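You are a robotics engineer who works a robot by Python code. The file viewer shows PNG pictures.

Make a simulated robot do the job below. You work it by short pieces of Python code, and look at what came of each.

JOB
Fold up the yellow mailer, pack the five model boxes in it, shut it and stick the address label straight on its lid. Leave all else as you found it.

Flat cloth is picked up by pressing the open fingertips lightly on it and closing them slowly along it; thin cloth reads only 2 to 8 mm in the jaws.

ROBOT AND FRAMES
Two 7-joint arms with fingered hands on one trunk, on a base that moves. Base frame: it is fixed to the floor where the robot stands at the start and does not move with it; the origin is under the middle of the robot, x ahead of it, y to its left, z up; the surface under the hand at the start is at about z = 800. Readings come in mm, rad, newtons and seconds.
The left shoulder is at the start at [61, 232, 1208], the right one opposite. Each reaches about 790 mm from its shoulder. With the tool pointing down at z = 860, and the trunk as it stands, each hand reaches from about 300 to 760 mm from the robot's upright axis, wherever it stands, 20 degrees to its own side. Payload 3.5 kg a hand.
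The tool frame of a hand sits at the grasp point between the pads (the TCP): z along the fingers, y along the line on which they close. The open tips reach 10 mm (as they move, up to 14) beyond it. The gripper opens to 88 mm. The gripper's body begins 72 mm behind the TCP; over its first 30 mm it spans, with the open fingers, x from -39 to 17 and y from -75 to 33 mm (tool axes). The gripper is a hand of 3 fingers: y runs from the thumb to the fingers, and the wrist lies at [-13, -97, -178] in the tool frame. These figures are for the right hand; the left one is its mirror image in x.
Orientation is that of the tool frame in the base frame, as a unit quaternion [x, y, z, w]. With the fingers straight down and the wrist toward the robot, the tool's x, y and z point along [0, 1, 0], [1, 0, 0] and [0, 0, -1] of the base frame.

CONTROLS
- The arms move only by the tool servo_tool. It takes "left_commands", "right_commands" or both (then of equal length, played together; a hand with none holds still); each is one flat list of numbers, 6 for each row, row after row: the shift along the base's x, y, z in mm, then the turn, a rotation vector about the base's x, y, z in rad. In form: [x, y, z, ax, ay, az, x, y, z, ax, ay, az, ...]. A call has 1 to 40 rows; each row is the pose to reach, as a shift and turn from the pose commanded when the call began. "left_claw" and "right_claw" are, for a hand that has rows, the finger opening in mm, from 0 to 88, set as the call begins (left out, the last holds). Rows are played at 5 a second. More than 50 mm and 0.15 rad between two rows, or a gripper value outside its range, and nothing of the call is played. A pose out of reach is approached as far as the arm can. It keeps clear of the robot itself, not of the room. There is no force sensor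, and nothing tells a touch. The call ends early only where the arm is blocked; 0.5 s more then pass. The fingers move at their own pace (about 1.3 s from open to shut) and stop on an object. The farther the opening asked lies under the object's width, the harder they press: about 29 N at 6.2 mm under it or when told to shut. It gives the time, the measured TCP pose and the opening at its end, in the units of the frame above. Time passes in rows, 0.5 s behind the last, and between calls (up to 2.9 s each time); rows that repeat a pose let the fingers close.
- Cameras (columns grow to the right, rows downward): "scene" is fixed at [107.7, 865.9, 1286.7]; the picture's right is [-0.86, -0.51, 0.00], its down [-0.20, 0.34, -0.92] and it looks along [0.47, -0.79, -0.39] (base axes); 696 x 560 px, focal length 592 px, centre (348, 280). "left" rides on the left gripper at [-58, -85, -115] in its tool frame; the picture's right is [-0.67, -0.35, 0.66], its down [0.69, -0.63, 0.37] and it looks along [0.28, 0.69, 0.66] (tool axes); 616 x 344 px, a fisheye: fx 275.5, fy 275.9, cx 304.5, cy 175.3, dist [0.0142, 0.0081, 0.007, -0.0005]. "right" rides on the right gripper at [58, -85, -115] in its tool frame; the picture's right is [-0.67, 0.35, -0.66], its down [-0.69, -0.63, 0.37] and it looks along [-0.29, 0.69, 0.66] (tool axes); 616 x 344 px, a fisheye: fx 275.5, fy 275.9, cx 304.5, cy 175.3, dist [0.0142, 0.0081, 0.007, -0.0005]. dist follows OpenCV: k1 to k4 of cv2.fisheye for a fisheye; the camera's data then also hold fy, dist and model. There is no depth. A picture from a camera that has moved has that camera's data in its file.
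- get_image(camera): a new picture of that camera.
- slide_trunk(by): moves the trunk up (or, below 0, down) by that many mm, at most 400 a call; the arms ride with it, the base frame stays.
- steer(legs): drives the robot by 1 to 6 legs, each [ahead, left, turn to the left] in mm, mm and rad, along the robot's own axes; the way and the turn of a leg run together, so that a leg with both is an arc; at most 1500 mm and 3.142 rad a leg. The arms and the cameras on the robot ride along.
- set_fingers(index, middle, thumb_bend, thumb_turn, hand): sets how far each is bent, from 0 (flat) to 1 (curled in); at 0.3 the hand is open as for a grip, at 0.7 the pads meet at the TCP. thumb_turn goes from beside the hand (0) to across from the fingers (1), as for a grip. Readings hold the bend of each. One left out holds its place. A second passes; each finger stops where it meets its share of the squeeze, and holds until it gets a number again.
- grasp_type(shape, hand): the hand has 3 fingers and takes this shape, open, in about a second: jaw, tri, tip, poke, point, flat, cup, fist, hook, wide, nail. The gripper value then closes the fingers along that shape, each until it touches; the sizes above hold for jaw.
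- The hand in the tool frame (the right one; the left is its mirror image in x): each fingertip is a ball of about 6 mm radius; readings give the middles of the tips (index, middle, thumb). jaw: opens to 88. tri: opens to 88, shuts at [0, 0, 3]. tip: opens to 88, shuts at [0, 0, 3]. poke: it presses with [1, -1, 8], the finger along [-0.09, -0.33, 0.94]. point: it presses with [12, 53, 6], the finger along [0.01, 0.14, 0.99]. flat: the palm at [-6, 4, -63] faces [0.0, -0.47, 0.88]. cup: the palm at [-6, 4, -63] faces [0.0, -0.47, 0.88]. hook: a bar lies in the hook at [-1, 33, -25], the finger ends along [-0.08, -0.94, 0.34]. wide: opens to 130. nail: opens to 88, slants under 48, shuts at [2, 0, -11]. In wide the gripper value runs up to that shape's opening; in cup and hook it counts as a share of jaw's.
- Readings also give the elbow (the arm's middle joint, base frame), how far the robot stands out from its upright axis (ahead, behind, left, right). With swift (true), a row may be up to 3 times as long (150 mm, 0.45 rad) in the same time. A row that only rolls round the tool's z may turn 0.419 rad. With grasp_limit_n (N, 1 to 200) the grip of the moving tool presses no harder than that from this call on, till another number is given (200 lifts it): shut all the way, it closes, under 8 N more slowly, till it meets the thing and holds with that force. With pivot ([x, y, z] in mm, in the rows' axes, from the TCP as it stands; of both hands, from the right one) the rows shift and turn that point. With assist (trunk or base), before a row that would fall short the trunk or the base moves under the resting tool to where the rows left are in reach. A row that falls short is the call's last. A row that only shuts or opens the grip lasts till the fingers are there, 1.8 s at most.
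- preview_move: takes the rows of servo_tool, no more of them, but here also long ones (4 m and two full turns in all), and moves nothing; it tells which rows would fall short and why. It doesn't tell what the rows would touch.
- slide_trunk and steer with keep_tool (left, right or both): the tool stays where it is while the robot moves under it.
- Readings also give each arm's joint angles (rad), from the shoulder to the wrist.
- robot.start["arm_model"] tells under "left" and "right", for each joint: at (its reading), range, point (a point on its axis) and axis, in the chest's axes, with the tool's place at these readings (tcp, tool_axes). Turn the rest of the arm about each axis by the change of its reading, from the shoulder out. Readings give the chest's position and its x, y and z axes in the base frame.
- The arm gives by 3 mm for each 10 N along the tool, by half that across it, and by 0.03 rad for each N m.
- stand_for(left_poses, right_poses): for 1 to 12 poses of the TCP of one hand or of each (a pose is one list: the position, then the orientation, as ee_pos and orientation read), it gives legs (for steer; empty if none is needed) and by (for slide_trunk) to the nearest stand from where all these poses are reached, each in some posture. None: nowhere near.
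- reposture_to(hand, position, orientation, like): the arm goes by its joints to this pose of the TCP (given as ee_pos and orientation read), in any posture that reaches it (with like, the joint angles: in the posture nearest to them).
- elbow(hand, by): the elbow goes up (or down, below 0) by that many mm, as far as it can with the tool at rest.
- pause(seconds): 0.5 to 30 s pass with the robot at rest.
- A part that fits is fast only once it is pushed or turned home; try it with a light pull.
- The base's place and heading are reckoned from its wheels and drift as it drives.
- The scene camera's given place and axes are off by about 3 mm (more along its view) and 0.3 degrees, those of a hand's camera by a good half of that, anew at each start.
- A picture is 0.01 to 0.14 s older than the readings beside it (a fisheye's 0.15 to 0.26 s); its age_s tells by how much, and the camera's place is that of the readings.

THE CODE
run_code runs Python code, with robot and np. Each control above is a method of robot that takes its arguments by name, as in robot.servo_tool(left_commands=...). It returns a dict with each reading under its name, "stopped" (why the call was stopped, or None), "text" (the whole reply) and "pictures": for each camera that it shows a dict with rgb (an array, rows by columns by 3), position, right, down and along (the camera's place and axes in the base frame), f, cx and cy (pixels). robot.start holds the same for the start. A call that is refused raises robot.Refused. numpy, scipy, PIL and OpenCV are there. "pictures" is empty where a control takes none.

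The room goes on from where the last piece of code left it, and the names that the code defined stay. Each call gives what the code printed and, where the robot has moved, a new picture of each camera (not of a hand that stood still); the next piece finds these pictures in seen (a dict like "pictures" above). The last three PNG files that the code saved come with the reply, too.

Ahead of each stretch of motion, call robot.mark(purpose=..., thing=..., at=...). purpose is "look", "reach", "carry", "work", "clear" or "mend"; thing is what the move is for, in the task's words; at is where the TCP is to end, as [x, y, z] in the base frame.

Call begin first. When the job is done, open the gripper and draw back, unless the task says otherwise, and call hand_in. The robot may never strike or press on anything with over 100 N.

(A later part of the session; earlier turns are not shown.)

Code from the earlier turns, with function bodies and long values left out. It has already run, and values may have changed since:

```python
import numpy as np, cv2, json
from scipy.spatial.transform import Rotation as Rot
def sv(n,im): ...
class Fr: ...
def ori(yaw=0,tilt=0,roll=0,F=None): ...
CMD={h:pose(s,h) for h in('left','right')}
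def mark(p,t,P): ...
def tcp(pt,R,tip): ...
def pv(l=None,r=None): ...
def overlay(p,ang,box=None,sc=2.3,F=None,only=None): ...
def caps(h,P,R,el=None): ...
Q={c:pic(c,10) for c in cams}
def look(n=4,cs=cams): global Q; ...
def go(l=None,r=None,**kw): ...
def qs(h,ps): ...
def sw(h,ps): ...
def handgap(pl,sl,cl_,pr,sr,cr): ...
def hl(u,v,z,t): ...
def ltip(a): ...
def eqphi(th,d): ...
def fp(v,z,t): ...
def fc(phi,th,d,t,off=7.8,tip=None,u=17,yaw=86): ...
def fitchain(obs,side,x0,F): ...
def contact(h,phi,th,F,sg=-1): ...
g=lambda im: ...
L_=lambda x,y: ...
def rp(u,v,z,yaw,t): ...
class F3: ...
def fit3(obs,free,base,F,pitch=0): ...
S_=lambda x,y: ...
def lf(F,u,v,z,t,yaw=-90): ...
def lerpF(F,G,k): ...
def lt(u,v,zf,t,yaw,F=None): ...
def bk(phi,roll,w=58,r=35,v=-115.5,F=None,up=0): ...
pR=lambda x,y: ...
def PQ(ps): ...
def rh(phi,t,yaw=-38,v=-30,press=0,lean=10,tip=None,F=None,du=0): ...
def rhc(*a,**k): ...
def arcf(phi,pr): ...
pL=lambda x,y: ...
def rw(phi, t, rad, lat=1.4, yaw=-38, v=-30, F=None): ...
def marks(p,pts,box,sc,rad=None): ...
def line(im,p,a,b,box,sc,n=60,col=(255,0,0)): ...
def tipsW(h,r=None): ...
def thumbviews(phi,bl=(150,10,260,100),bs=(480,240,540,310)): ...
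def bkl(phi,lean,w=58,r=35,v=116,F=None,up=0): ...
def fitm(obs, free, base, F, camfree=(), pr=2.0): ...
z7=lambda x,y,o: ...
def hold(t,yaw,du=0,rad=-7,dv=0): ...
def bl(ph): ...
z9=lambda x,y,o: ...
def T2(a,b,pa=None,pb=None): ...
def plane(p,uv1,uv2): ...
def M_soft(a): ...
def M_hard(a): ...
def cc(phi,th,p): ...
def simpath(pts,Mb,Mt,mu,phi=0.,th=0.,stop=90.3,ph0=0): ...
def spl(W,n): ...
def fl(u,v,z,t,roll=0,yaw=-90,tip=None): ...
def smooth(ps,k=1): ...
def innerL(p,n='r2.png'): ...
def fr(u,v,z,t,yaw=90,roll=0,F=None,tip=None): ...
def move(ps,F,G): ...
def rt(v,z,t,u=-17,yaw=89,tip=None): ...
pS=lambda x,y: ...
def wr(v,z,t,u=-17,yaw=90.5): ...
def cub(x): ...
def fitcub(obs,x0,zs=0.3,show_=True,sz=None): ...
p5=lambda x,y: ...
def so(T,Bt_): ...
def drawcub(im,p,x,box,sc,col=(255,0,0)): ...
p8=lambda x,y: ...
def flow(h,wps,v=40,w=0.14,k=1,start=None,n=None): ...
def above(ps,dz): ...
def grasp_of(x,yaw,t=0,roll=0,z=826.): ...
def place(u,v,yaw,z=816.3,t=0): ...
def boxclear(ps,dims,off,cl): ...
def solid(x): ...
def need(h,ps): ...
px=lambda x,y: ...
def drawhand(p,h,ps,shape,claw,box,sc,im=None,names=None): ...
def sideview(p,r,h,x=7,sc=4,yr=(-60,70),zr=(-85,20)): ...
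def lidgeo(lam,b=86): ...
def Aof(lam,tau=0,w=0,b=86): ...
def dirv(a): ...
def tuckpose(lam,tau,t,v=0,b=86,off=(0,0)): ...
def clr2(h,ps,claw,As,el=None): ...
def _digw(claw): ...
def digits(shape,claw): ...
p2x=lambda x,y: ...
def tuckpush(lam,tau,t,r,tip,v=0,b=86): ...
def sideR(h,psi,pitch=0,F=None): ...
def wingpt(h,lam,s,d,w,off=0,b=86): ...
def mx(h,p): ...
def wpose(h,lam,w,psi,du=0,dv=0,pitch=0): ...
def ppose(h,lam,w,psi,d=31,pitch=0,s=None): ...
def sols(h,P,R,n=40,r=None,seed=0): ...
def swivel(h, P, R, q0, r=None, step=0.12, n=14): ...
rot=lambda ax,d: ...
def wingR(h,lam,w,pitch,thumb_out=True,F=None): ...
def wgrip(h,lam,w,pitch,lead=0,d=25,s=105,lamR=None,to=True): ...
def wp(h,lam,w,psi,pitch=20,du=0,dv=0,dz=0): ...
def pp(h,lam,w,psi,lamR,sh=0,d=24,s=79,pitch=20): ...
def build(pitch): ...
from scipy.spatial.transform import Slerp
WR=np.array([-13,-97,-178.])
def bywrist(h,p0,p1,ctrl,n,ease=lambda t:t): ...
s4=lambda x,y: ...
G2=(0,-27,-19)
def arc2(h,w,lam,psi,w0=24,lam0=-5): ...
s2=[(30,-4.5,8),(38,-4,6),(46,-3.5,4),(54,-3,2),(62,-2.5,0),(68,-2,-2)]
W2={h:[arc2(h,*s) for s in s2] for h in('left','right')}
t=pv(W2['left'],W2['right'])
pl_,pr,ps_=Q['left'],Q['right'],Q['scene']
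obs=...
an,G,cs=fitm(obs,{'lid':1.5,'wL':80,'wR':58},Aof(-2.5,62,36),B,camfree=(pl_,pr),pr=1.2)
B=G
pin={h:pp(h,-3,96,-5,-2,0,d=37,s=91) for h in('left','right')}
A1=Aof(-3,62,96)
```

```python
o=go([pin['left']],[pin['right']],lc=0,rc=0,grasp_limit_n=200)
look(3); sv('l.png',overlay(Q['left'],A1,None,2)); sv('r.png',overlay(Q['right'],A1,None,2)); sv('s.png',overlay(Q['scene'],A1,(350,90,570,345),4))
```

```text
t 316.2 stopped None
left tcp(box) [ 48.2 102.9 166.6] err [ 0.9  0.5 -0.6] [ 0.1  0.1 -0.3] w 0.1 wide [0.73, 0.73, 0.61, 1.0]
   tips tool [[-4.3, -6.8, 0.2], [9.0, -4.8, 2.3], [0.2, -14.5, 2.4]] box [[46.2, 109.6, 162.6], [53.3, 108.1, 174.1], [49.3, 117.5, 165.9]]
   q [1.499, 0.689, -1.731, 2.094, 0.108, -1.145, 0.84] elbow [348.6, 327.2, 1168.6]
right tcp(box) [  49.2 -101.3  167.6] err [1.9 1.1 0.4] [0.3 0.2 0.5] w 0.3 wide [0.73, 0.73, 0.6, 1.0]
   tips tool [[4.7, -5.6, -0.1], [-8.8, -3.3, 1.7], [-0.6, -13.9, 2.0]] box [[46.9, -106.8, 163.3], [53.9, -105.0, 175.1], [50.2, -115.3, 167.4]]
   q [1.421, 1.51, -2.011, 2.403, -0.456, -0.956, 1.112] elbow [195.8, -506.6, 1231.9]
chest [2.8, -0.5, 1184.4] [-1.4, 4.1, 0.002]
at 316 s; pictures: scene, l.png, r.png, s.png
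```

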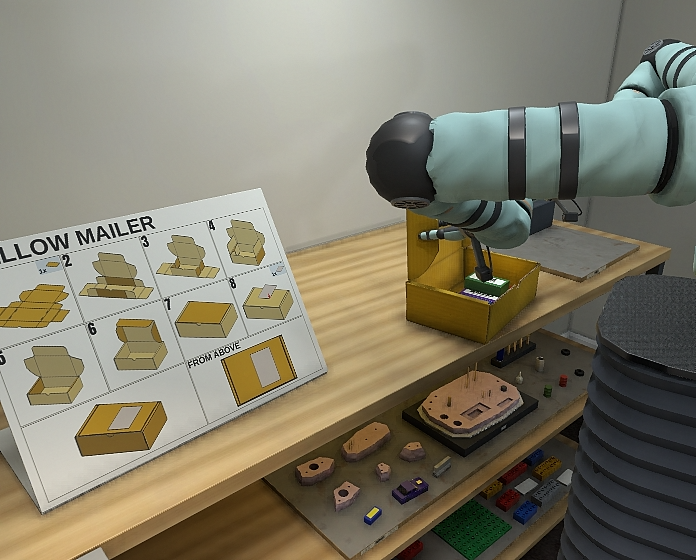

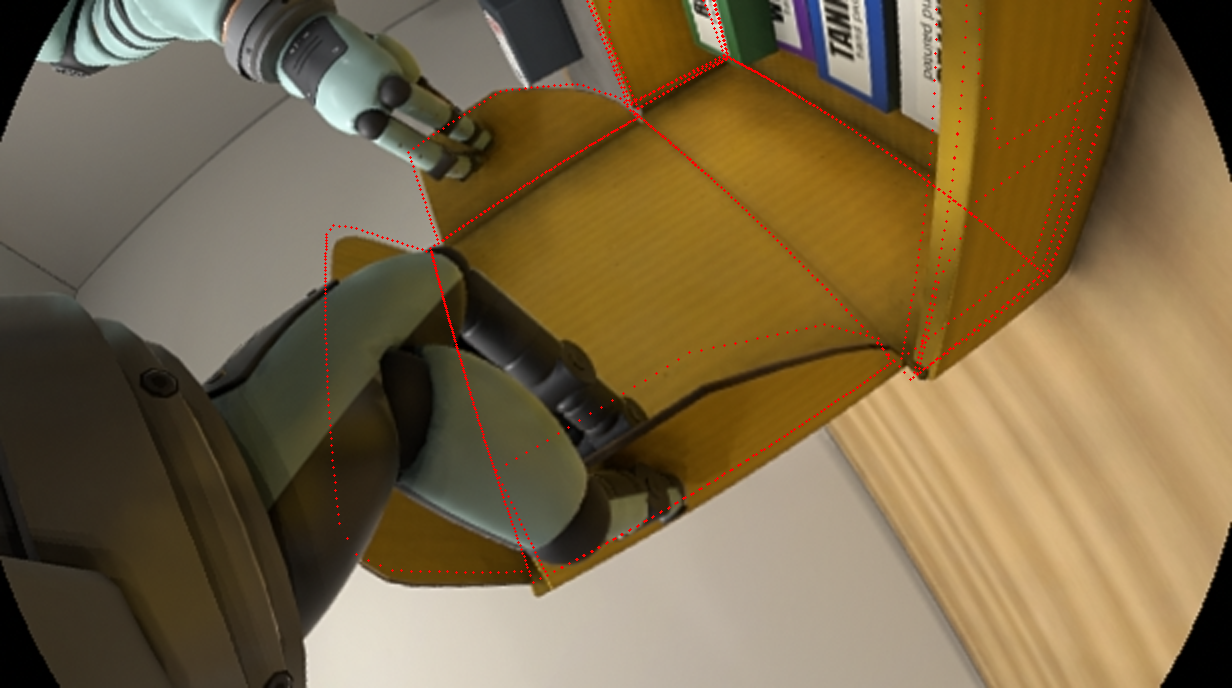

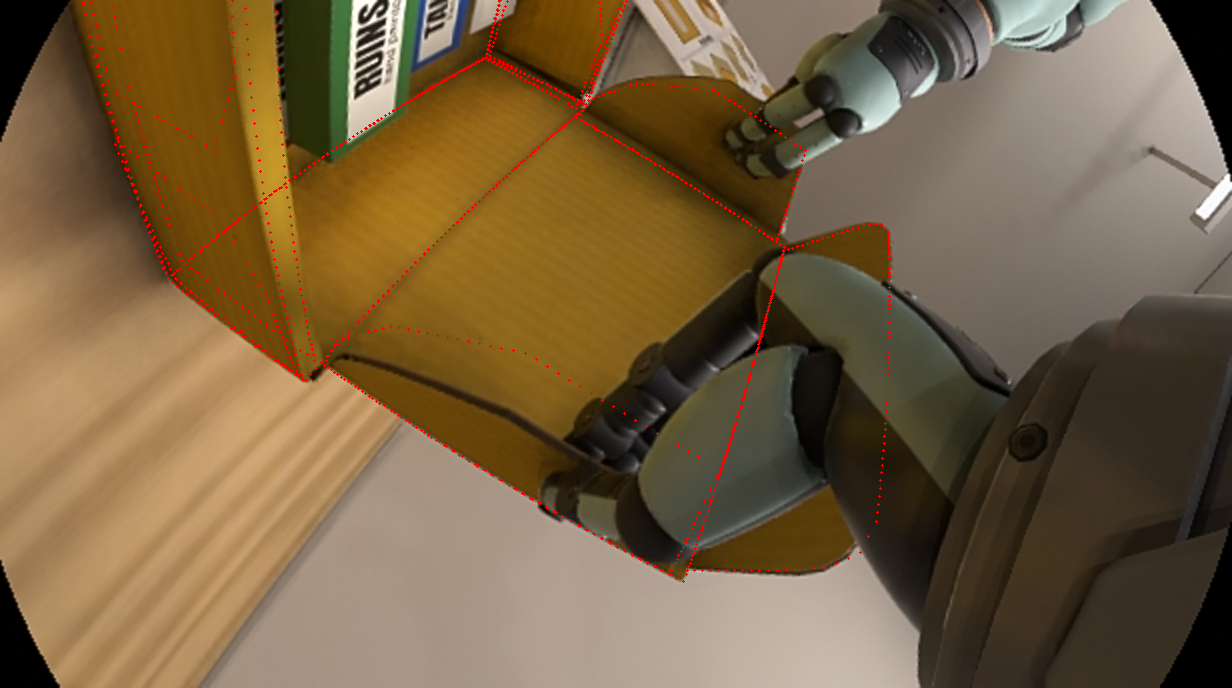

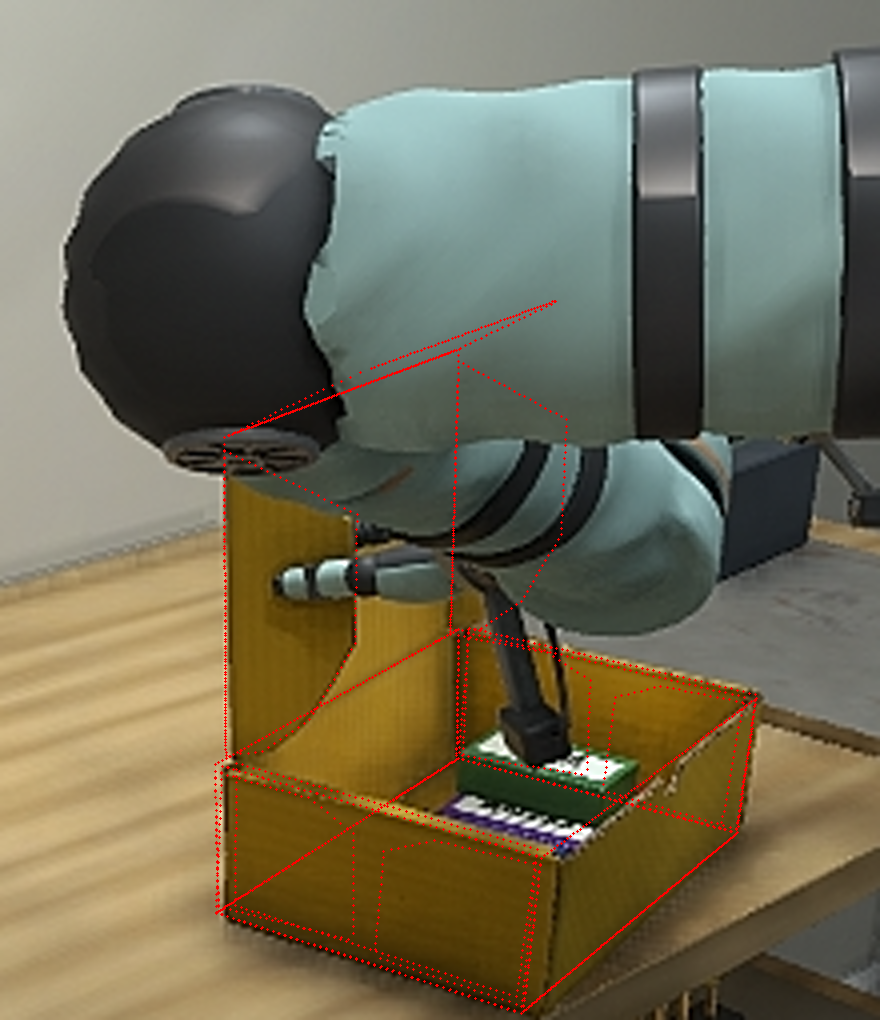

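```python
pl_,pr,ps_=Q['left'],Q['right'],Q['scene']
obs=[(pl_,p2x(1070,270),(78.5,119,0),0),(pl_,p2x(927,379),(83,118,74),0),(pl_,p2x(497,92),'wR',3),(pl_,p2x(703,388),'wL',3),(pl_,p2x(540,593),'lid',2),(pl_,p2x(645,118),'lid',0),
     (pr,p2x(176,287),(78.5,-119,0),0),(pr,p2x(307,381),(83,-118,74),0),(pr,p2x(718,79),'wL',3),(pr,p2x(683,578),'lid',1),(pr,p2x(578,109),'lid',3),(pr,p2x(508,414),'wR',3),
     (ps_,s4(535,1018),(-78.5,119,0),0),(ps_,s4(745,830),(-78.5,-119,0),0),(ps_,s4(224,917),(78.5,119,0),0),(ps_,s4(355,646),'wL',3),(ps_,s4(356,515),'wL',4)]
an,G,cs=fitm(obs,{'lid':1.5,'wL':84,'wR':84},Aof(-2.5,62,36),B,camfree=(pl_,pr),pr=1.2)
A1={**Aof(-2.5,62,36),**an}; print(B.l(G.o),np.degrees(G.a-B.a))
for h in('left','right'): print(h,np.round(G.l(tipsW(h)),1).tolist(),np.round(G.l(CMD[h][0]),1))
sv('l.png',overlay(cs[0],A1,None,2,F=G)); sv('r.png',overlay(cs[1],A1,None,2,F=G))
```

```text
{'lid': -1.7, 'wL': 85.8, 'wR': 80.6} frame [-4.6  0.4  1.8] cams [ 0.4 -1.1 -0.8 -0.3 -0.5 -0.5 -1.2 -1.7 -0.3  0.6  0.6  0.3] 
res [-0.8 -0.   0.4  1.4 -0.6 -0.3  0.2 -0.9  0.5 -0.1  0.  -0.1 -2.2 -1.1  2.   2.9  2.4  0.9 -0.5 -1.3 -0.2 -0.5 -1.1 -0.7  2.   0.8 -0.1  0.6 -0.1  1.1 -0.9  0.3 -2.1  0.1]
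[-4.64008709 -0.26105788  0.        ] 1.7770172368918125
left [[54.2, 108.2, 162.6], [61.3, 106.5, 174.1], [57.6, 116.1, 165.9]] [ 55.1 101.  167.2]
right [[48.2, -108.0, 163.3], [55.2, -106.5, 175.1], [51.2, -116.7, 167.4]] [  48.8 -103.7  167.2]
at 316 s; pictures: l.png, r.png
```

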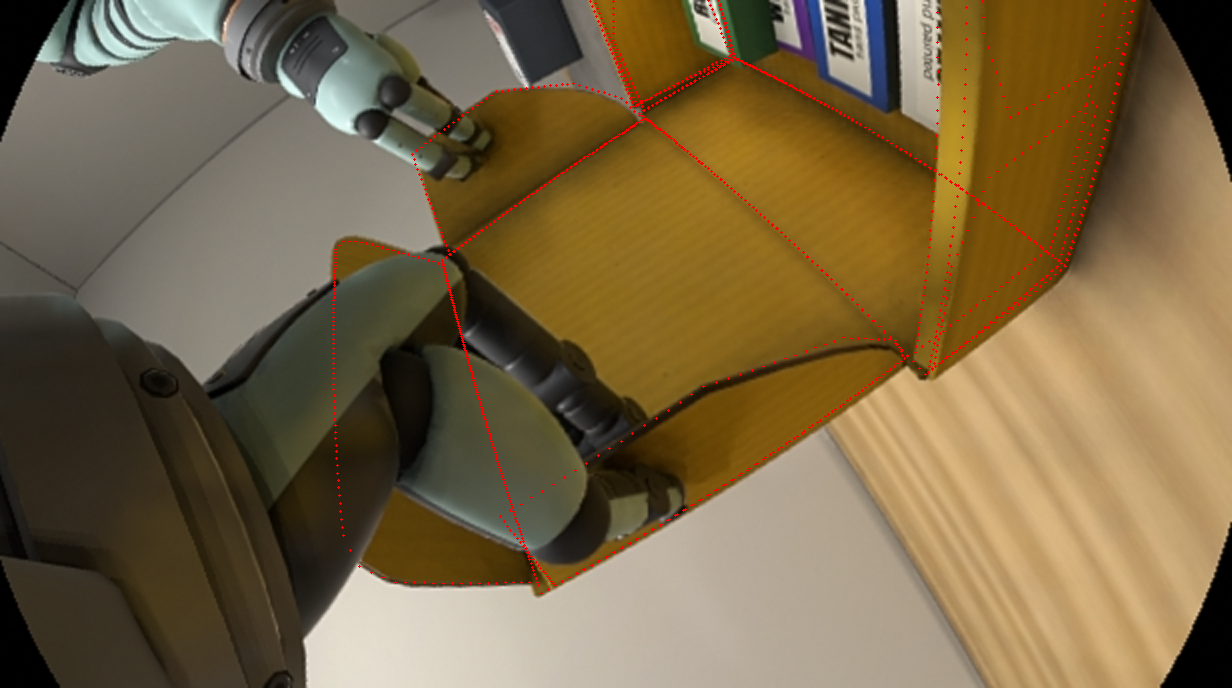

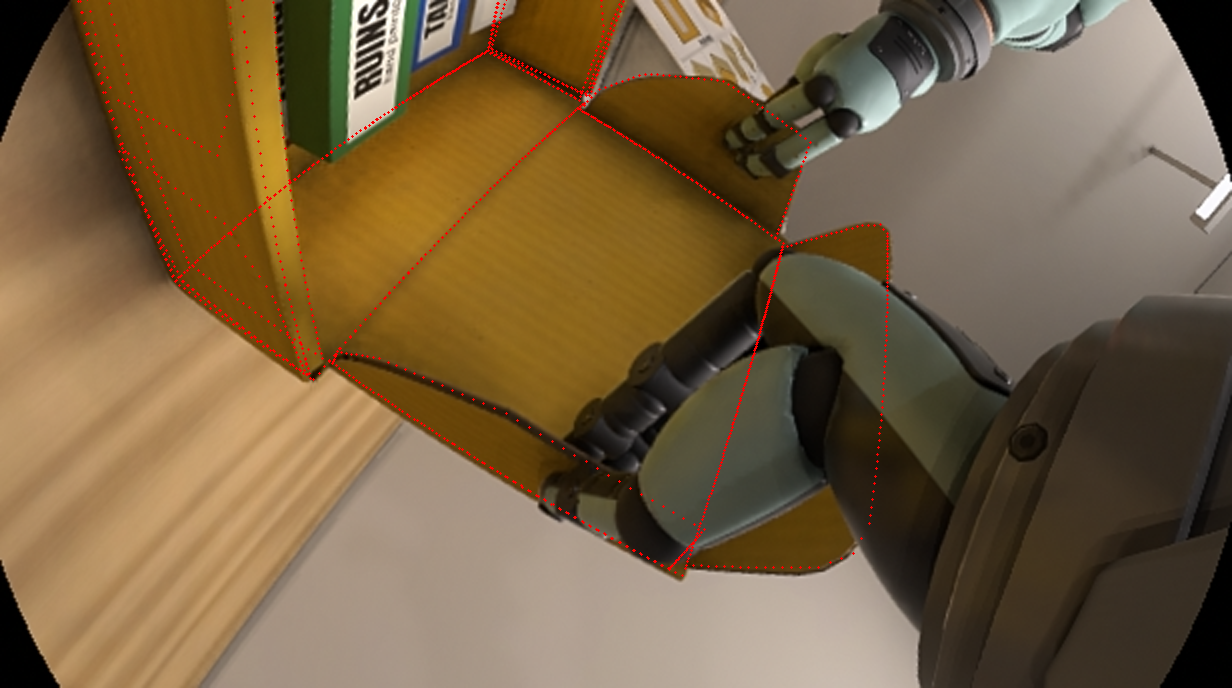

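```python
B=G
PIN=(0,-10,2)
st={}
for h,w0 in(('left',85.3),('right',81)):
    c=CMD[h][0]+CMD[h][1]@mx(h,PIN); q=B.l(c); H,_=lidgeo(-5.7); e=np.array([q[0],q[2]])-H
    s=e@dirv(-5.7); d=(e@dirv(84.3))/np.sin(np.radians(w0)); st[h]=(s,d,w0,c-wingpt(h,-5.7,s,d,w0),CMD[h][1]); print(h,np.round([s,d],1),np.round(st[h][3]@B.R,1))
def tiltp(h,lam,w,lamR,sh,dpsi=3):
    s,d,w0,off,R=st[h]; sg=1 if h=='right' else -1
    R=B.R@rot([0,-1,0],lamR)@rot([0,0,-sg],dpsi)@B.R.T@R
    return tcp(wingpt(h,lam,s,d,w)+off+B.R@[sh,0,0],R,mx(h,PIN))
t1=[(-4,90,0,2,1),(-1,96,1.5,6,2.5),(4,97,4,13,3),(9,97,6.5,21,3)]
t2=[(15,97,9,30),(22,97,12,40),(29,97,15,50),(36,97,17.5,59),(42,97,19,65),(45,97,20,68)]
T1={h:[tiltp(h,*s) for s in t1] for h in st}; T2={h:[tiltp(h,*s) for s in t2] for h in st}
print(np.round([B.l(p[0]) for p in T1['right']+T2['right']])); t=pv(T1['left']+T2['left'],T1['right']+T2['right']); print(t)
for h in st: print([list(c.items())[3:8] for c in clr2(h,[(T2[h][-1][0]-B.R@[68,0,0],T2[h][-1][1])],3,[Aof(45,62,97)])])
print(min(x[0] for x in handgap(T1['left']+T2['left'],'wide',3,T1['right']+T2['right'],'wide',3)))
if 'every row' in t:
    mark('work','lid of the mailer',T2['right'][-1][0])
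    o=go(T1['left'],T1['right'])
    G=Fr(*(B.o+B.R@[21,0,0])[:2],B.a); A1=Aof(9,62,97)
    look(3); sv('l.png',overlay(Q['left'],A1,None,2,F=G)); sv('r.png',overlay(Q['right'],A1,None,2,F=G)); sv('s.png',overlay(Q['scene'],A1,(350,90,570,345),4,F=G))
```

```text
left [90.2 34.9] [-0.   1.7 -0. ]
right [89.5 42.3] [-0.  -0.7 -0. ]
[[ 48. -97. 166.]
 [ 47. -93. 164.]
 [ 47. -92. 160.]
 [ 47. -92. 156.]
 [ 48. -92. 150.]
 [ 49. -92. 141.]
 [ 52. -92. 132.]
 [ 54. -92. 122.]
 [ 56. -92. 112.]
 [ 57. -92. 108.]]
every row is in reach
[[('ix1', (7, 'wL')), ('md1', (8, 'wL')), ('palm2', (9, 't'))]]
[[('ix1', (8, 'wR')), ('md1', (8, 'wR')), ('palm2', (14, 't'))]]
97
t 317.4 stopped None
left tcp(box) [ 53.   94.1 159.1] err [-0.9  0.3  1.5] [-0.   0.2 -0.1] w 0.1 wide [0.73, 0.73, 0.61, 1.0]
   tips tool [[-4.3, -6.8, 0.2], [9.0, -4.8, 2.3], [0.2, -14.5, 2.4]] box [[51.3, 100.7, 154.8], [57.1, 99.5, 167.1], [53.8, 108.8, 158.5]]
   q [1.422, 0.609, -1.738, 2.058, 0.028, -1.328, 0.881] elbow [349.2, 313.1, 1138.6]
right tcp(box) [ 47.2 -91.5 158.2] err [-0.2  0.4  2.3] [-0.4 -0.  -0.1] w 0.3 wide [0.73, 0.73, 0.6, 1.0]
   tips tool [[4.7, -5.6, -0.1], [-8.5, -5.4, 1.6], [-0.6, -13.9, 2.0]] box [[44.9, -96.7, 153.6], [50.0, -97.5, 165.9], [46.9, -105.5, 158.1]]
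   q [1.33, 1.377, -2.002, 2.389, -0.415, -1.258, 1.143] elbow [222.0, -493.0, 1202.5]
chest [1.7, 0.3, 1184.3] [-1.4, 4.1, 0.002]
at 317 s; pictures: scene, right, left, l.png, r.png, s.png
```

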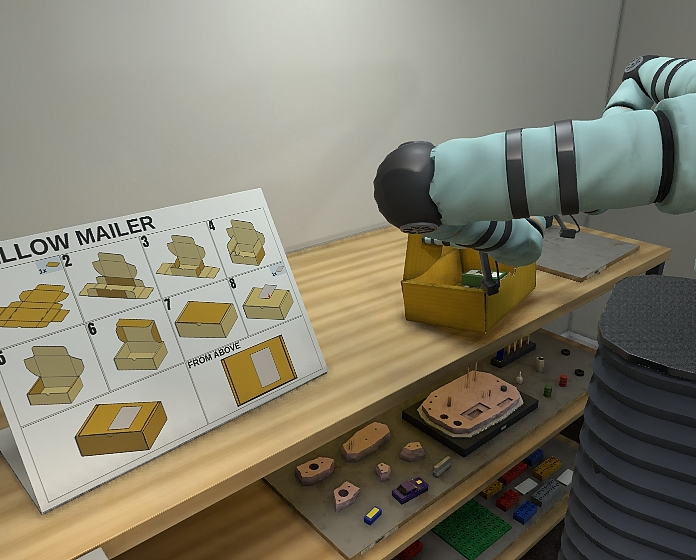

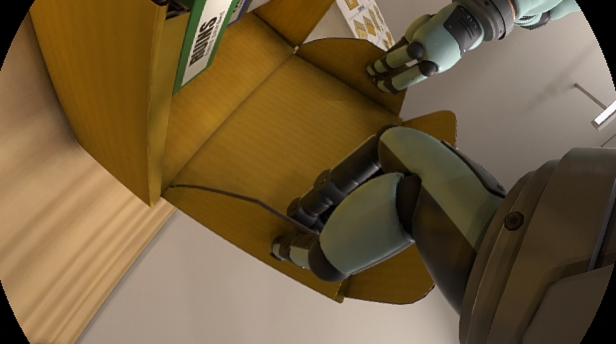

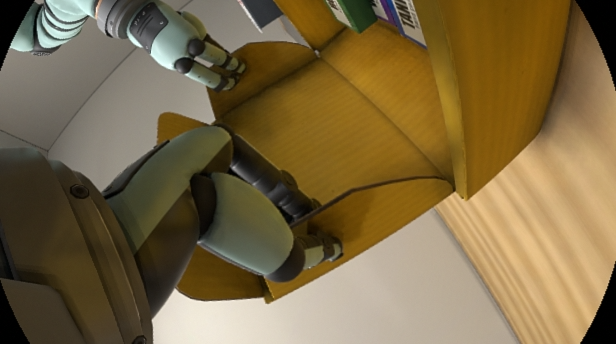

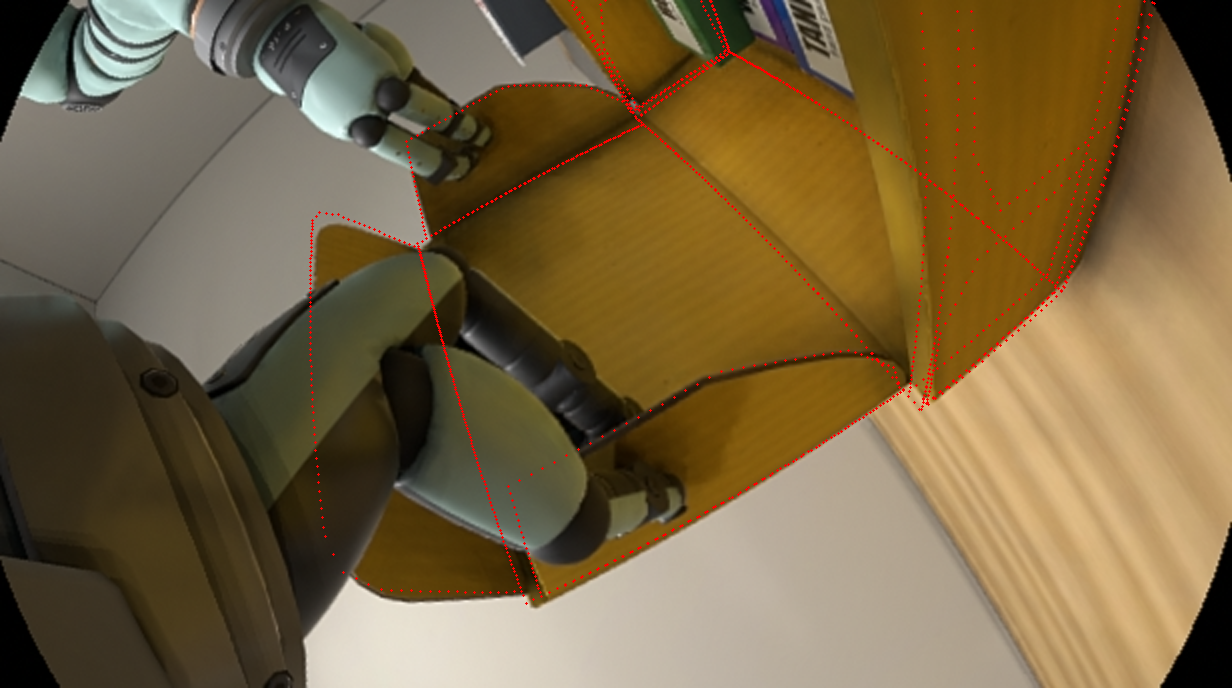

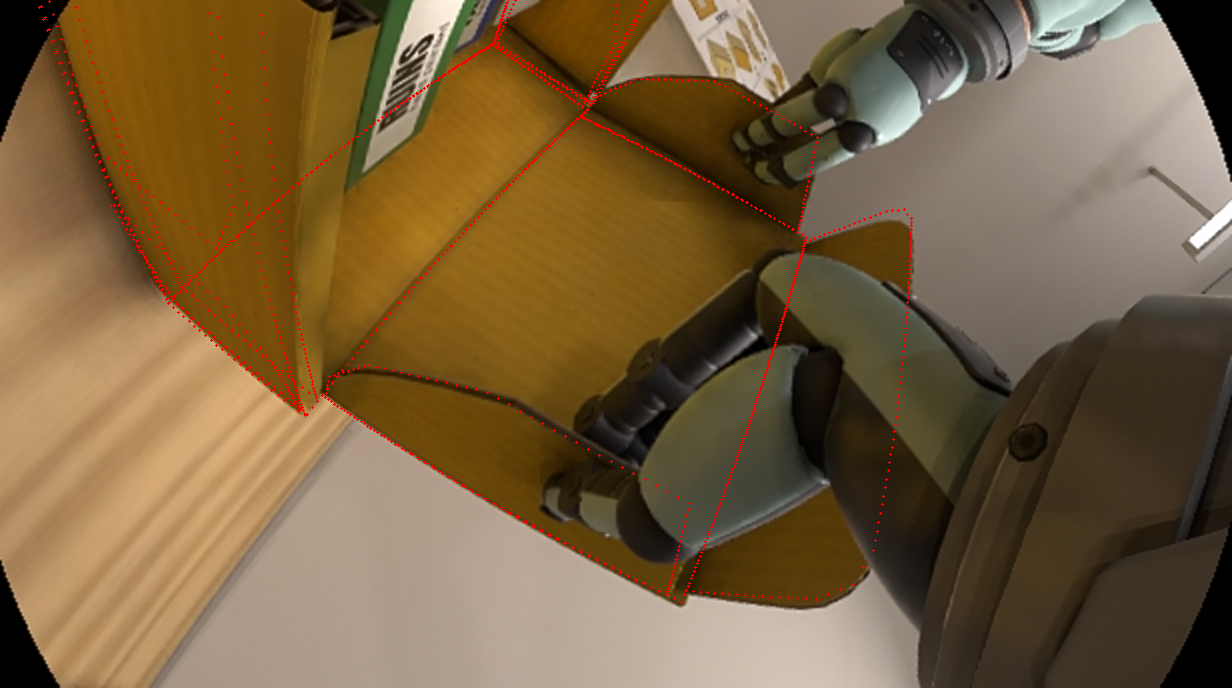

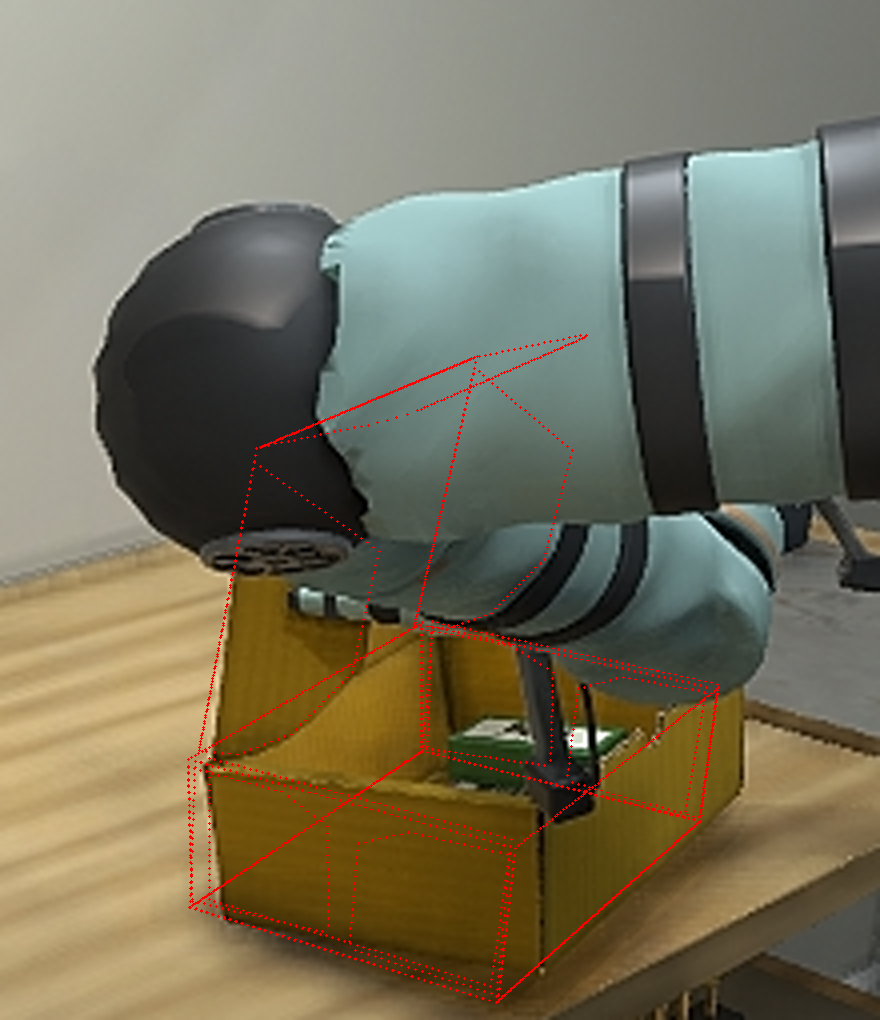

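```python
for sh_end in (0,20,40):
    t2=[(7,97,7,6),(11,97,8,0),(17,97,10,0),(24,97,13,0),(31,97,16,0.1*sh_end),(37,97,18,0.45*sh_end),(42,97,19.5,0.8*sh_end),(45,97,20,sh_end)]
    T2={h:[tiltp(h,*s) for s in t2] for h in st}
    print(sh_end,np.round([B.l(p[0])[[0,2]] for p in T2['right']]).tolist(),sw('right',T2['right']),pv(T2['left'],T2['right']))
    print(np.round(qs('right',T2['right'])[[3,-1]],2),np.round(qs('left',T2['left'])[[3,-1]],2))
    for h in st:
        print([list(c.items())[-3:] for c in clr2(h,[(T2[h][-1][0]-B.R@[sh_end,0,0],T2[h][-1][1])],3,[Aof(45,62,97)])])
P,R=T2['right'][-1]; print({n:np.round(B.l(c[0])) for n,c in caps('right',P,R).items()})
```

```text
0 [[35.0, 158.0], [24.0, 154.0], [16.0, 147.0], [7.0, 139.0], [-0.0, 129.0], [-6.0, 120.0], [-9.0, 112.0], [-11.0, 108.0]] [270. 266. 268. 276. 286. 296. 305. 309.] every row is in reach
[[ 1.14  1.31 -2.02  2.39 -0.58 -1.5   1.19]
 [ 0.98  1.19 -2.02  2.26 -0.71 -1.68  1.24]] [[ 1.3   0.55 -1.79  2.09 -0.12 -1.52  0.9 ]
 [ 1.19  0.49 -1.87  2.   -0.32 -1.62  0.94]]
[[('ix1', (7, 'wL')), ('md1', (8, 'wL')), ('palm2', (9, 't'))]]
[[('ix1', (8, 'wR')), ('md1', (8, 'wR')), ('palm2', (14, 't'))]]
20 [[35.0, 158.0], [24.0, 154.0], [16.0, 147.0], [7.0, 139.0], [2.0, 129.0], [3.0, 120.0], [7.0, 112.0], [9.0, 108.0]] [270. 266. 268. 276. 287. 301. 313. 319.] every row is in reach
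[[ 1.14  1.31 -2.02  2.39 -0.58 -1.5   1.19]
 [ 1.02  1.19 -2.    2.22 -0.69 -1.63  1.26]] [[ 1.3   0.55 -1.79  2.09 -0.12 -1.52  0.9 ]
 [ 1.22  0.49 -1.87  1.95 -0.32 -1.56  0.96]]
[[('ix1', (7, 'wL')), ('md1', (8, 'wL')), ('palm2', (9, 't'))]]
[[('ix1', (8, 'wR')), ('md1', (8, 'wR')), ('palm2', (14, 't'))]]
40 [[35.0, 158.0], [24.0, 154.0], [16.0, 147.0], [7.0, 139.0], [4.0, 129.0], [12.0, 120.0], [23.0, 112.0], [29.0, 108.0]] [270. 266. 268. 276. 288. 306. 322. 330.] every row is in reach
[[ 1.14  1.31 -2.02  2.39 -0.58 -1.5   1.19]
 [ 1.05  1.19 -1.99  2.17 -0.68 -1.58  1.28]] [[ 1.3   0.55 -1.79  2.09 -0.12 -1.52  0.9 ]
 [ 1.25  0.49 -1.86  1.9  -0.32 -1.5   0.98]]
[[('ix1', (7, 'wL')), ('md1', (8, 'wL')), ('palm2', (9, 't'))]]
[[('ix1', (8, 'wR')), ('md1', (8, 'wR')), ('palm2', (14, 't'))]]
{'wrist': array([-162., -160.,  122.]), 'cuff': array([ -90., -122.,  122.]), 'cam': array([-100., -154.,   50.]), 'camarm': array([-107., -145.,   98.]), 'palm1': array([-31., -58., 103.]), 'palm2': array([-30., -59., 129.]), 'thumb': array([ -42., -101.,  107.])}
at 317 s; pictures: scene
```

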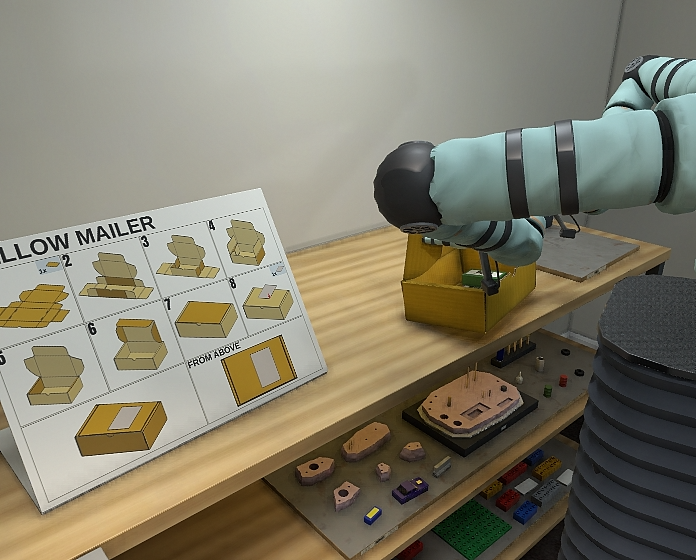

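```python
t2=[(7,97,7,7),(11,97,8,0),(17,97,10,0),(24,97,13,0),(31,97,16,0),(37,97,18,0),(42,97,19.5,0),(45,97,20,0)]
T2={h:[tiltp(h,*s) for s in t2] for h in st}
mark('work','lid of the mailer',T2['right'][-1][0])
o=go(T2['left'],T2['right'])
A1=Aof(45,62,97)
look(3); sv('l.png',overlay(Q['left'],A1,None,2)); sv('r.png',overlay(Q['right'],A1,None,2)); sv('s.png',overlay(Q['scene'],A1,(370,140,590,345),4))
```

```text
t 319.4 stopped None
left tcp(box) [ -9.6  92.8 113.7] err [-2.4 -1.   0.7] [ 0.  -0.2 -0.1] w 0.1 wide [0.73, 0.74, 0.61, 1.0]
   tips tool [[-4.3, -6.8, 0.2], [9.0, -5.7, 1.3], [0.2, -14.5, 2.4]] box [[-10.2, 99.4, 109.2], [-8.6, 98.9, 122.5], [-8.7, 107.5, 113.3]]
   q [1.178, 0.497, -1.869, 2.019, -0.325, -1.623, 0.925] elbow [321.8, 304.3, 1057.9]
right tcp(box) [-10.6 -91.8 108.1] err [0.7 0.1 0.5] [-0.2 -0.3 -0.1] w 0.3 wide [0.73, 0.74, 0.61, 1.0]
   tips tool [[4.9, -4.3, 1.1], [-9.4, -4.7, 1.8], [1.5, -13.5, 1.6]] box [[-10.3, -95.9, 102.9], [-9.3, -97.3, 117.2], [-11.2, -105.3, 105.8]]
   q [0.972, 1.19, -2.007, 2.271, -0.707, -1.681, 1.22] elbow [219.4, -485.5, 1114.0]
chest [1.8, 0.1, 1185.5] [-1.4, 4.1, 0.002]
at 319 s; pictures: scene, right, left, l.png, r.png, s.png
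```

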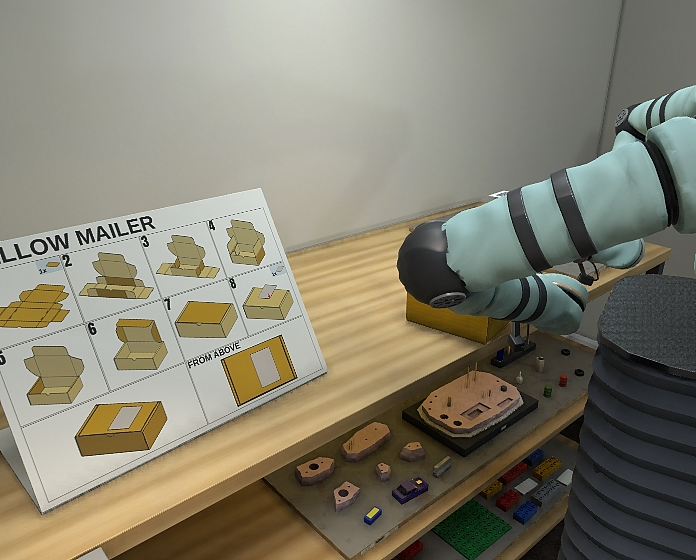

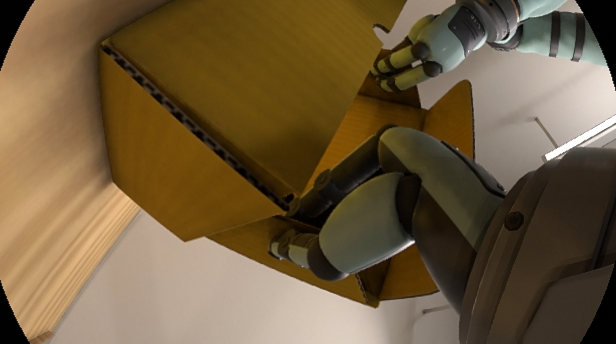

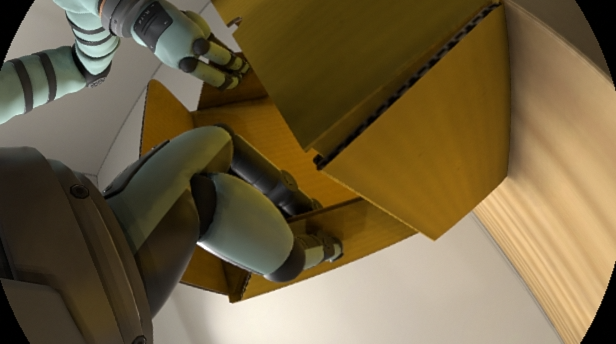

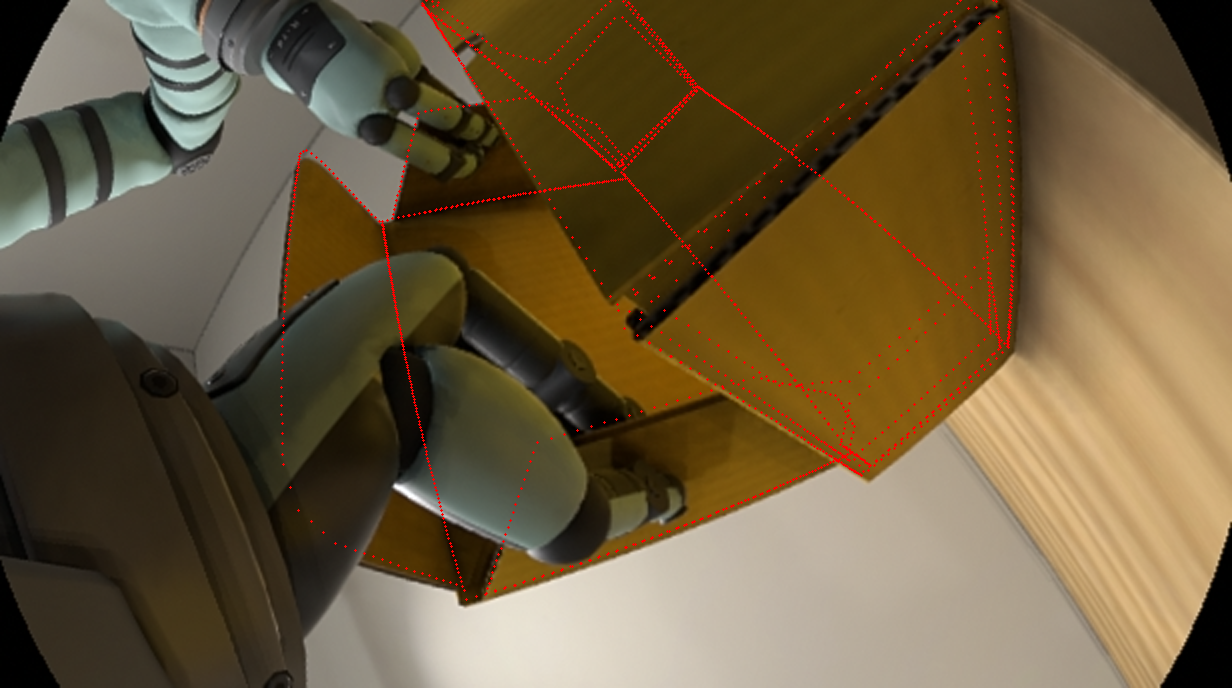

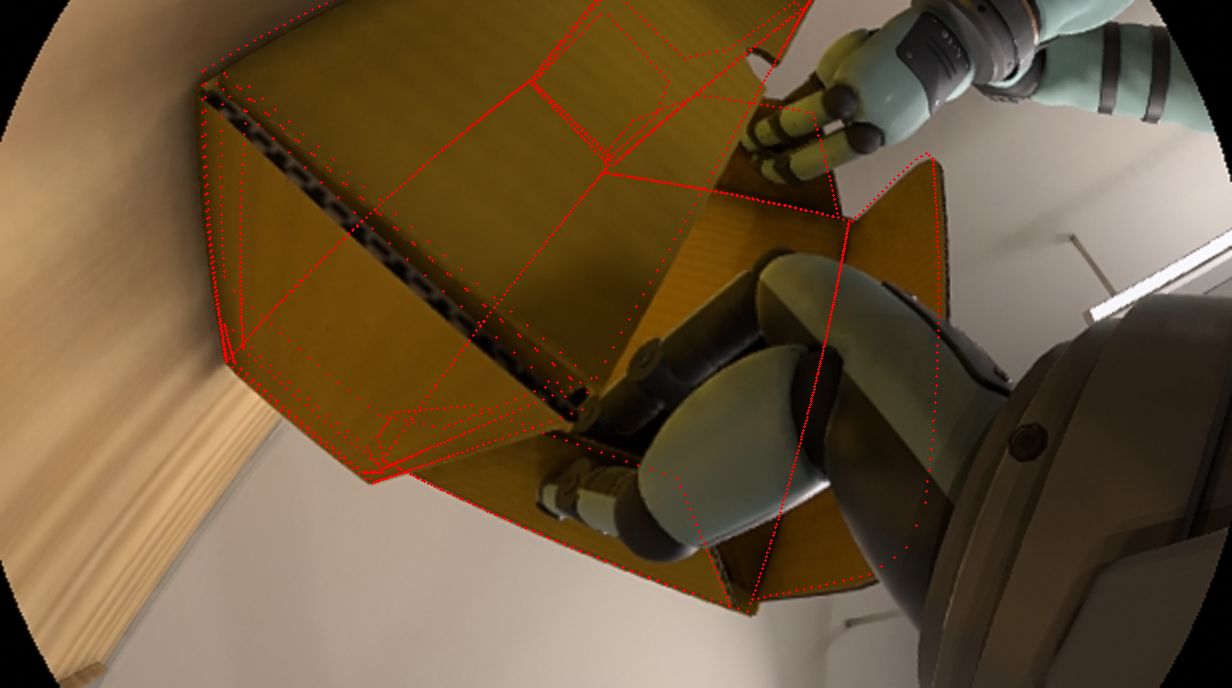

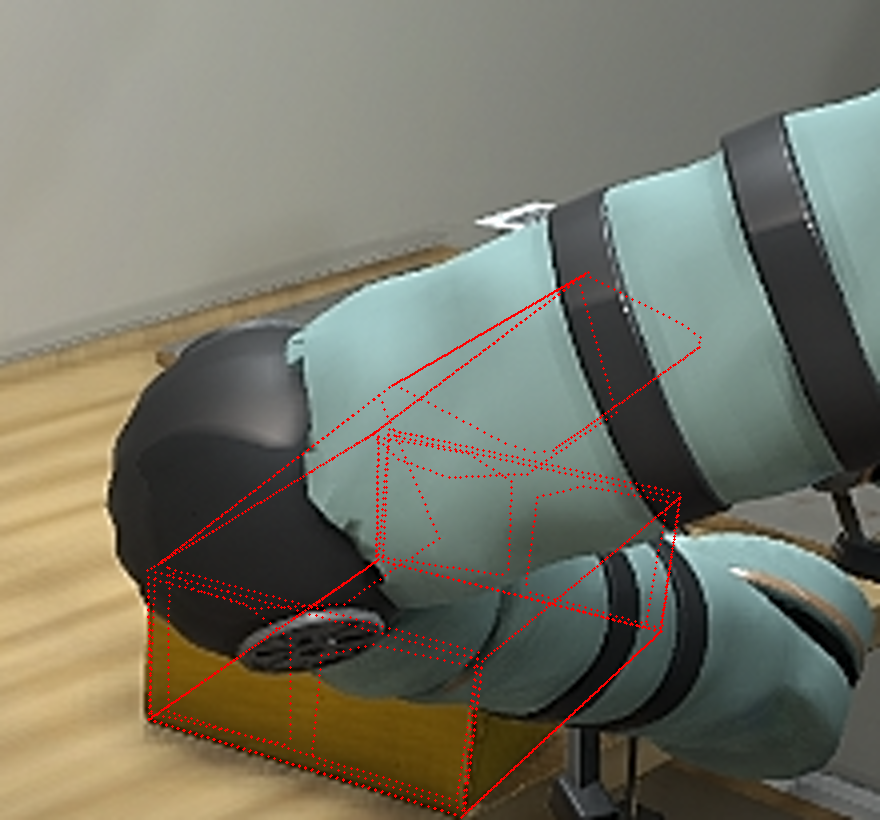

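```python
def forkpose(h,lam,tau,D=73,r=45,v=20,gapF=0,gapT=0,b=86):
    H,C=lidgeo(lam,b); T=C+r*dirv(lam+tau)+(7.5+gapT)*dirv(lam+tau-90)
    o=H+(7.5+gapF)*dirv(lam-90); a=(T-o)@dirv(lam); hh=(T-o)@dirv(lam+90); s=a-np.sqrt(D*D-hh*hh); Fp=o+s*dirv(lam)
    t=np.degrees(np.arctan2(*(Fp-T)[::-1])); M=(Fp+T)/2
    return tcp(B.w(M[0],v,M[1]),ori(0,t,0,B),mx(h,(-2,0,2.5))),s,t,T
def outpath(h):
    P,R=CMD[h]; sg=1 if h=='left' else -1; out=[]
    for du,dv,dz,dp in((-6,6,0,2),(-24,8,1,8),(-42,12,2,15),(-56,28,3,22),(-62,58,5,28)):
        out.append((P+B.R@[du,sg*dv,dz],B.R@rot([0,0,-sg],dp)@B.R.T@R))
    return out
Ac=Aof(45,62,91)
oL=outpath('left')
for p,c in zip(oL,clr2('left',oL,[20,40,55,61,61],[Ac]*5)): print(np.round(B.l(p[0])),np.round(B.l(p[0]+p[1]@mx('left',WR))),list(c.items())[:4])
f0,s_,t_,_=forkpose('left',45,62,gapF=1,gapT=1); print(np.round(B.l(f0[0])),s_,t_)
hov=above(f0,32)
print(np.degrees(np.linalg.norm(Rot.from_matrix(hov[1]@oL[-1][1].T).as_rotvec())))
mid=Slerp([0,1],Rot.from_matrix([oL[-1][1],hov[1]]))
uL=flow('left',[(B.w(-68,185,165),mid(0.25).as_matrix()),(B.w(-55,130,228),mid(0.6).as_matrix()),(hov[0]+[0,12,8],mid(0.95).as_matrix()),above(f0,10)],v=40,w=0.145,start=oL[-1])+[f0]
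for p,c in zip(uL,clr2('left',uL,61,[Ac]*len(uL))): print(np.round(B.l(p[0])),np.round(B.l(p[0]+p[1]@mx('left',WR))),list(c.items())[:2])
print(pv(oL+uL,None)); print(np.round(qs('left',oL+uL)[[4,10,15,-1]],2)); print(min(x[0] for x in handgap(oL+uL,'wide',61,[CMD['right']],'wide',3)))
```

```text
[-13. 100. 113.] [-197.  185.  129.] [('th1', (2, 'wL')), ('th3', (2, 'wL')), ('th2', (3, 'wL')), ('palm2', (10, 't'))]
[-31. 102. 114.] [-205.  206.  130.] [('palm2', (11, 't')), ('th1', (14, 'wL')), ('th2', (14, 'wL')), ('th3', (19, 'wL'))]
[-49. 106. 115.] [-209.  230.  131.] [('md2', (20, 't')), ('md1', (23, 't')), ('palm2', (24, 't')), ('ix1', (25, 'wL'))]
[-63. 122. 116.] [-207.  265.  132.] [('ix1', (22, 'wL')), ('md1', (23, 'wL')), ('md2', (23, 't')), ('ix2', (34, 'f'))]
[-69. 152. 118.] [-197.  309.  134.] [('ix1', (26, 'wL')), ('md1', (28, 'wL')), ('md2', (38, 't')), ('ix2', (41, 'sL'))]
[-32.  18. 171.] 119.06550497687812 -7.69508602538625
136.33600155434894
[-69. 160. 129.] [-209.  305.  150.] [('md1', (24, 't')), ('ix1', (28, 'wL'))]
[-69. 167. 140.] [-219.  301.  167.] [('md1', (24, 't')), ('ix1', (28, 't'))]
[-68. 175. 151.] [-228.  296.  186.] [('ix1', (29, 't')), ('md1', (32, 't'))]
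[-68. 180. 162.] [-234.  287.  206.] [('ix1', (33, 't')), ('ix2', (36, 't'))]
[-66. 177. 173.] [-238.  271.  227.] [('ix1', (33, 't')), ('ix2', (37, 't'))]
[-64. 169. 184.] [-238.  250.  249.] [('ix1', (30, 't')), ('ix2', (40, 't'))]
[-62. 160. 194.] [-236.  228.  272.] [('ix1', (31, 't')), ('md1', (39, 'lid'))]
[-60. 150. 205.] [-232.  207.  296.] [('ix1', (33, 'lid')), ('md1', (41, 'lid'))]
[-58. 141. 215.] [-226.  187.  319.] [('ix1', (39, 'lid')), ('md1', (47, 'lid'))]
[-55. 130. 223.] [-217.  167.  340.] [('ix1', (44, 'lid')), ('md1', (51, 'lid'))]
[-52. 116. 225.] [-206.  144.  355.] [('ix1', (44, 'lid')), ('md1', (50, 'lid'))]
[-48. 100. 223.] [-192.  121.  365.] [('ix1', (41, 't')), ('th1', (43, 't'))]
[-45.  83. 220.] [-176.   99.  374.] [('ix1', (37, 't')), ('th1', (39, 't'))]
[-41.  66. 217.] [-159.   79.  382.] [('ix1', (34, 't')), ('md1', (37, 't'))]
[-37.  49. 214.] [-141.   60.  389.] [('ix1', (31, 't')), ('md1', (34, 'lid'))]
[-34.  33. 204.] [-123.   44.  387.] [('ix1', (24, 'lid')), ('md1', (25, 'lid'))]
[-32.  18. 181.] [-104.   31.  370.] [('ix1', (7, 'lid')), ('md1', (7, 'lid'))]
[-32.  18. 171.] [-104.   31.  360.] [('ix1', (0, 'lid')), ('md1', (0, 'lid'))]
left hand would fall short: row 11, 12, 13, 14, 15, 16, 17, 18, 19, 20, 21, 22, 23 (row 11: the arm would meet the robot's body; short by 7.0 mm and 0.07 rad; another posture of the arm reaches the last pose; with assist the robot looks for a place from which the rows are in reach)
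[[ 1.41  0.79 -2.28  2.16 -0.98 -1.32  1.28]
 [ 0.    0.   -0.    0.   -0.   -0.    0.  ]
 [ 1.05  0.37 -1.05  2.39  1.07 -2.49  1.68]
 [ 1.08 -0.03 -0.87  1.76  1.51 -2.73  2.37]]
70
at 319 s; pictures: scene
```

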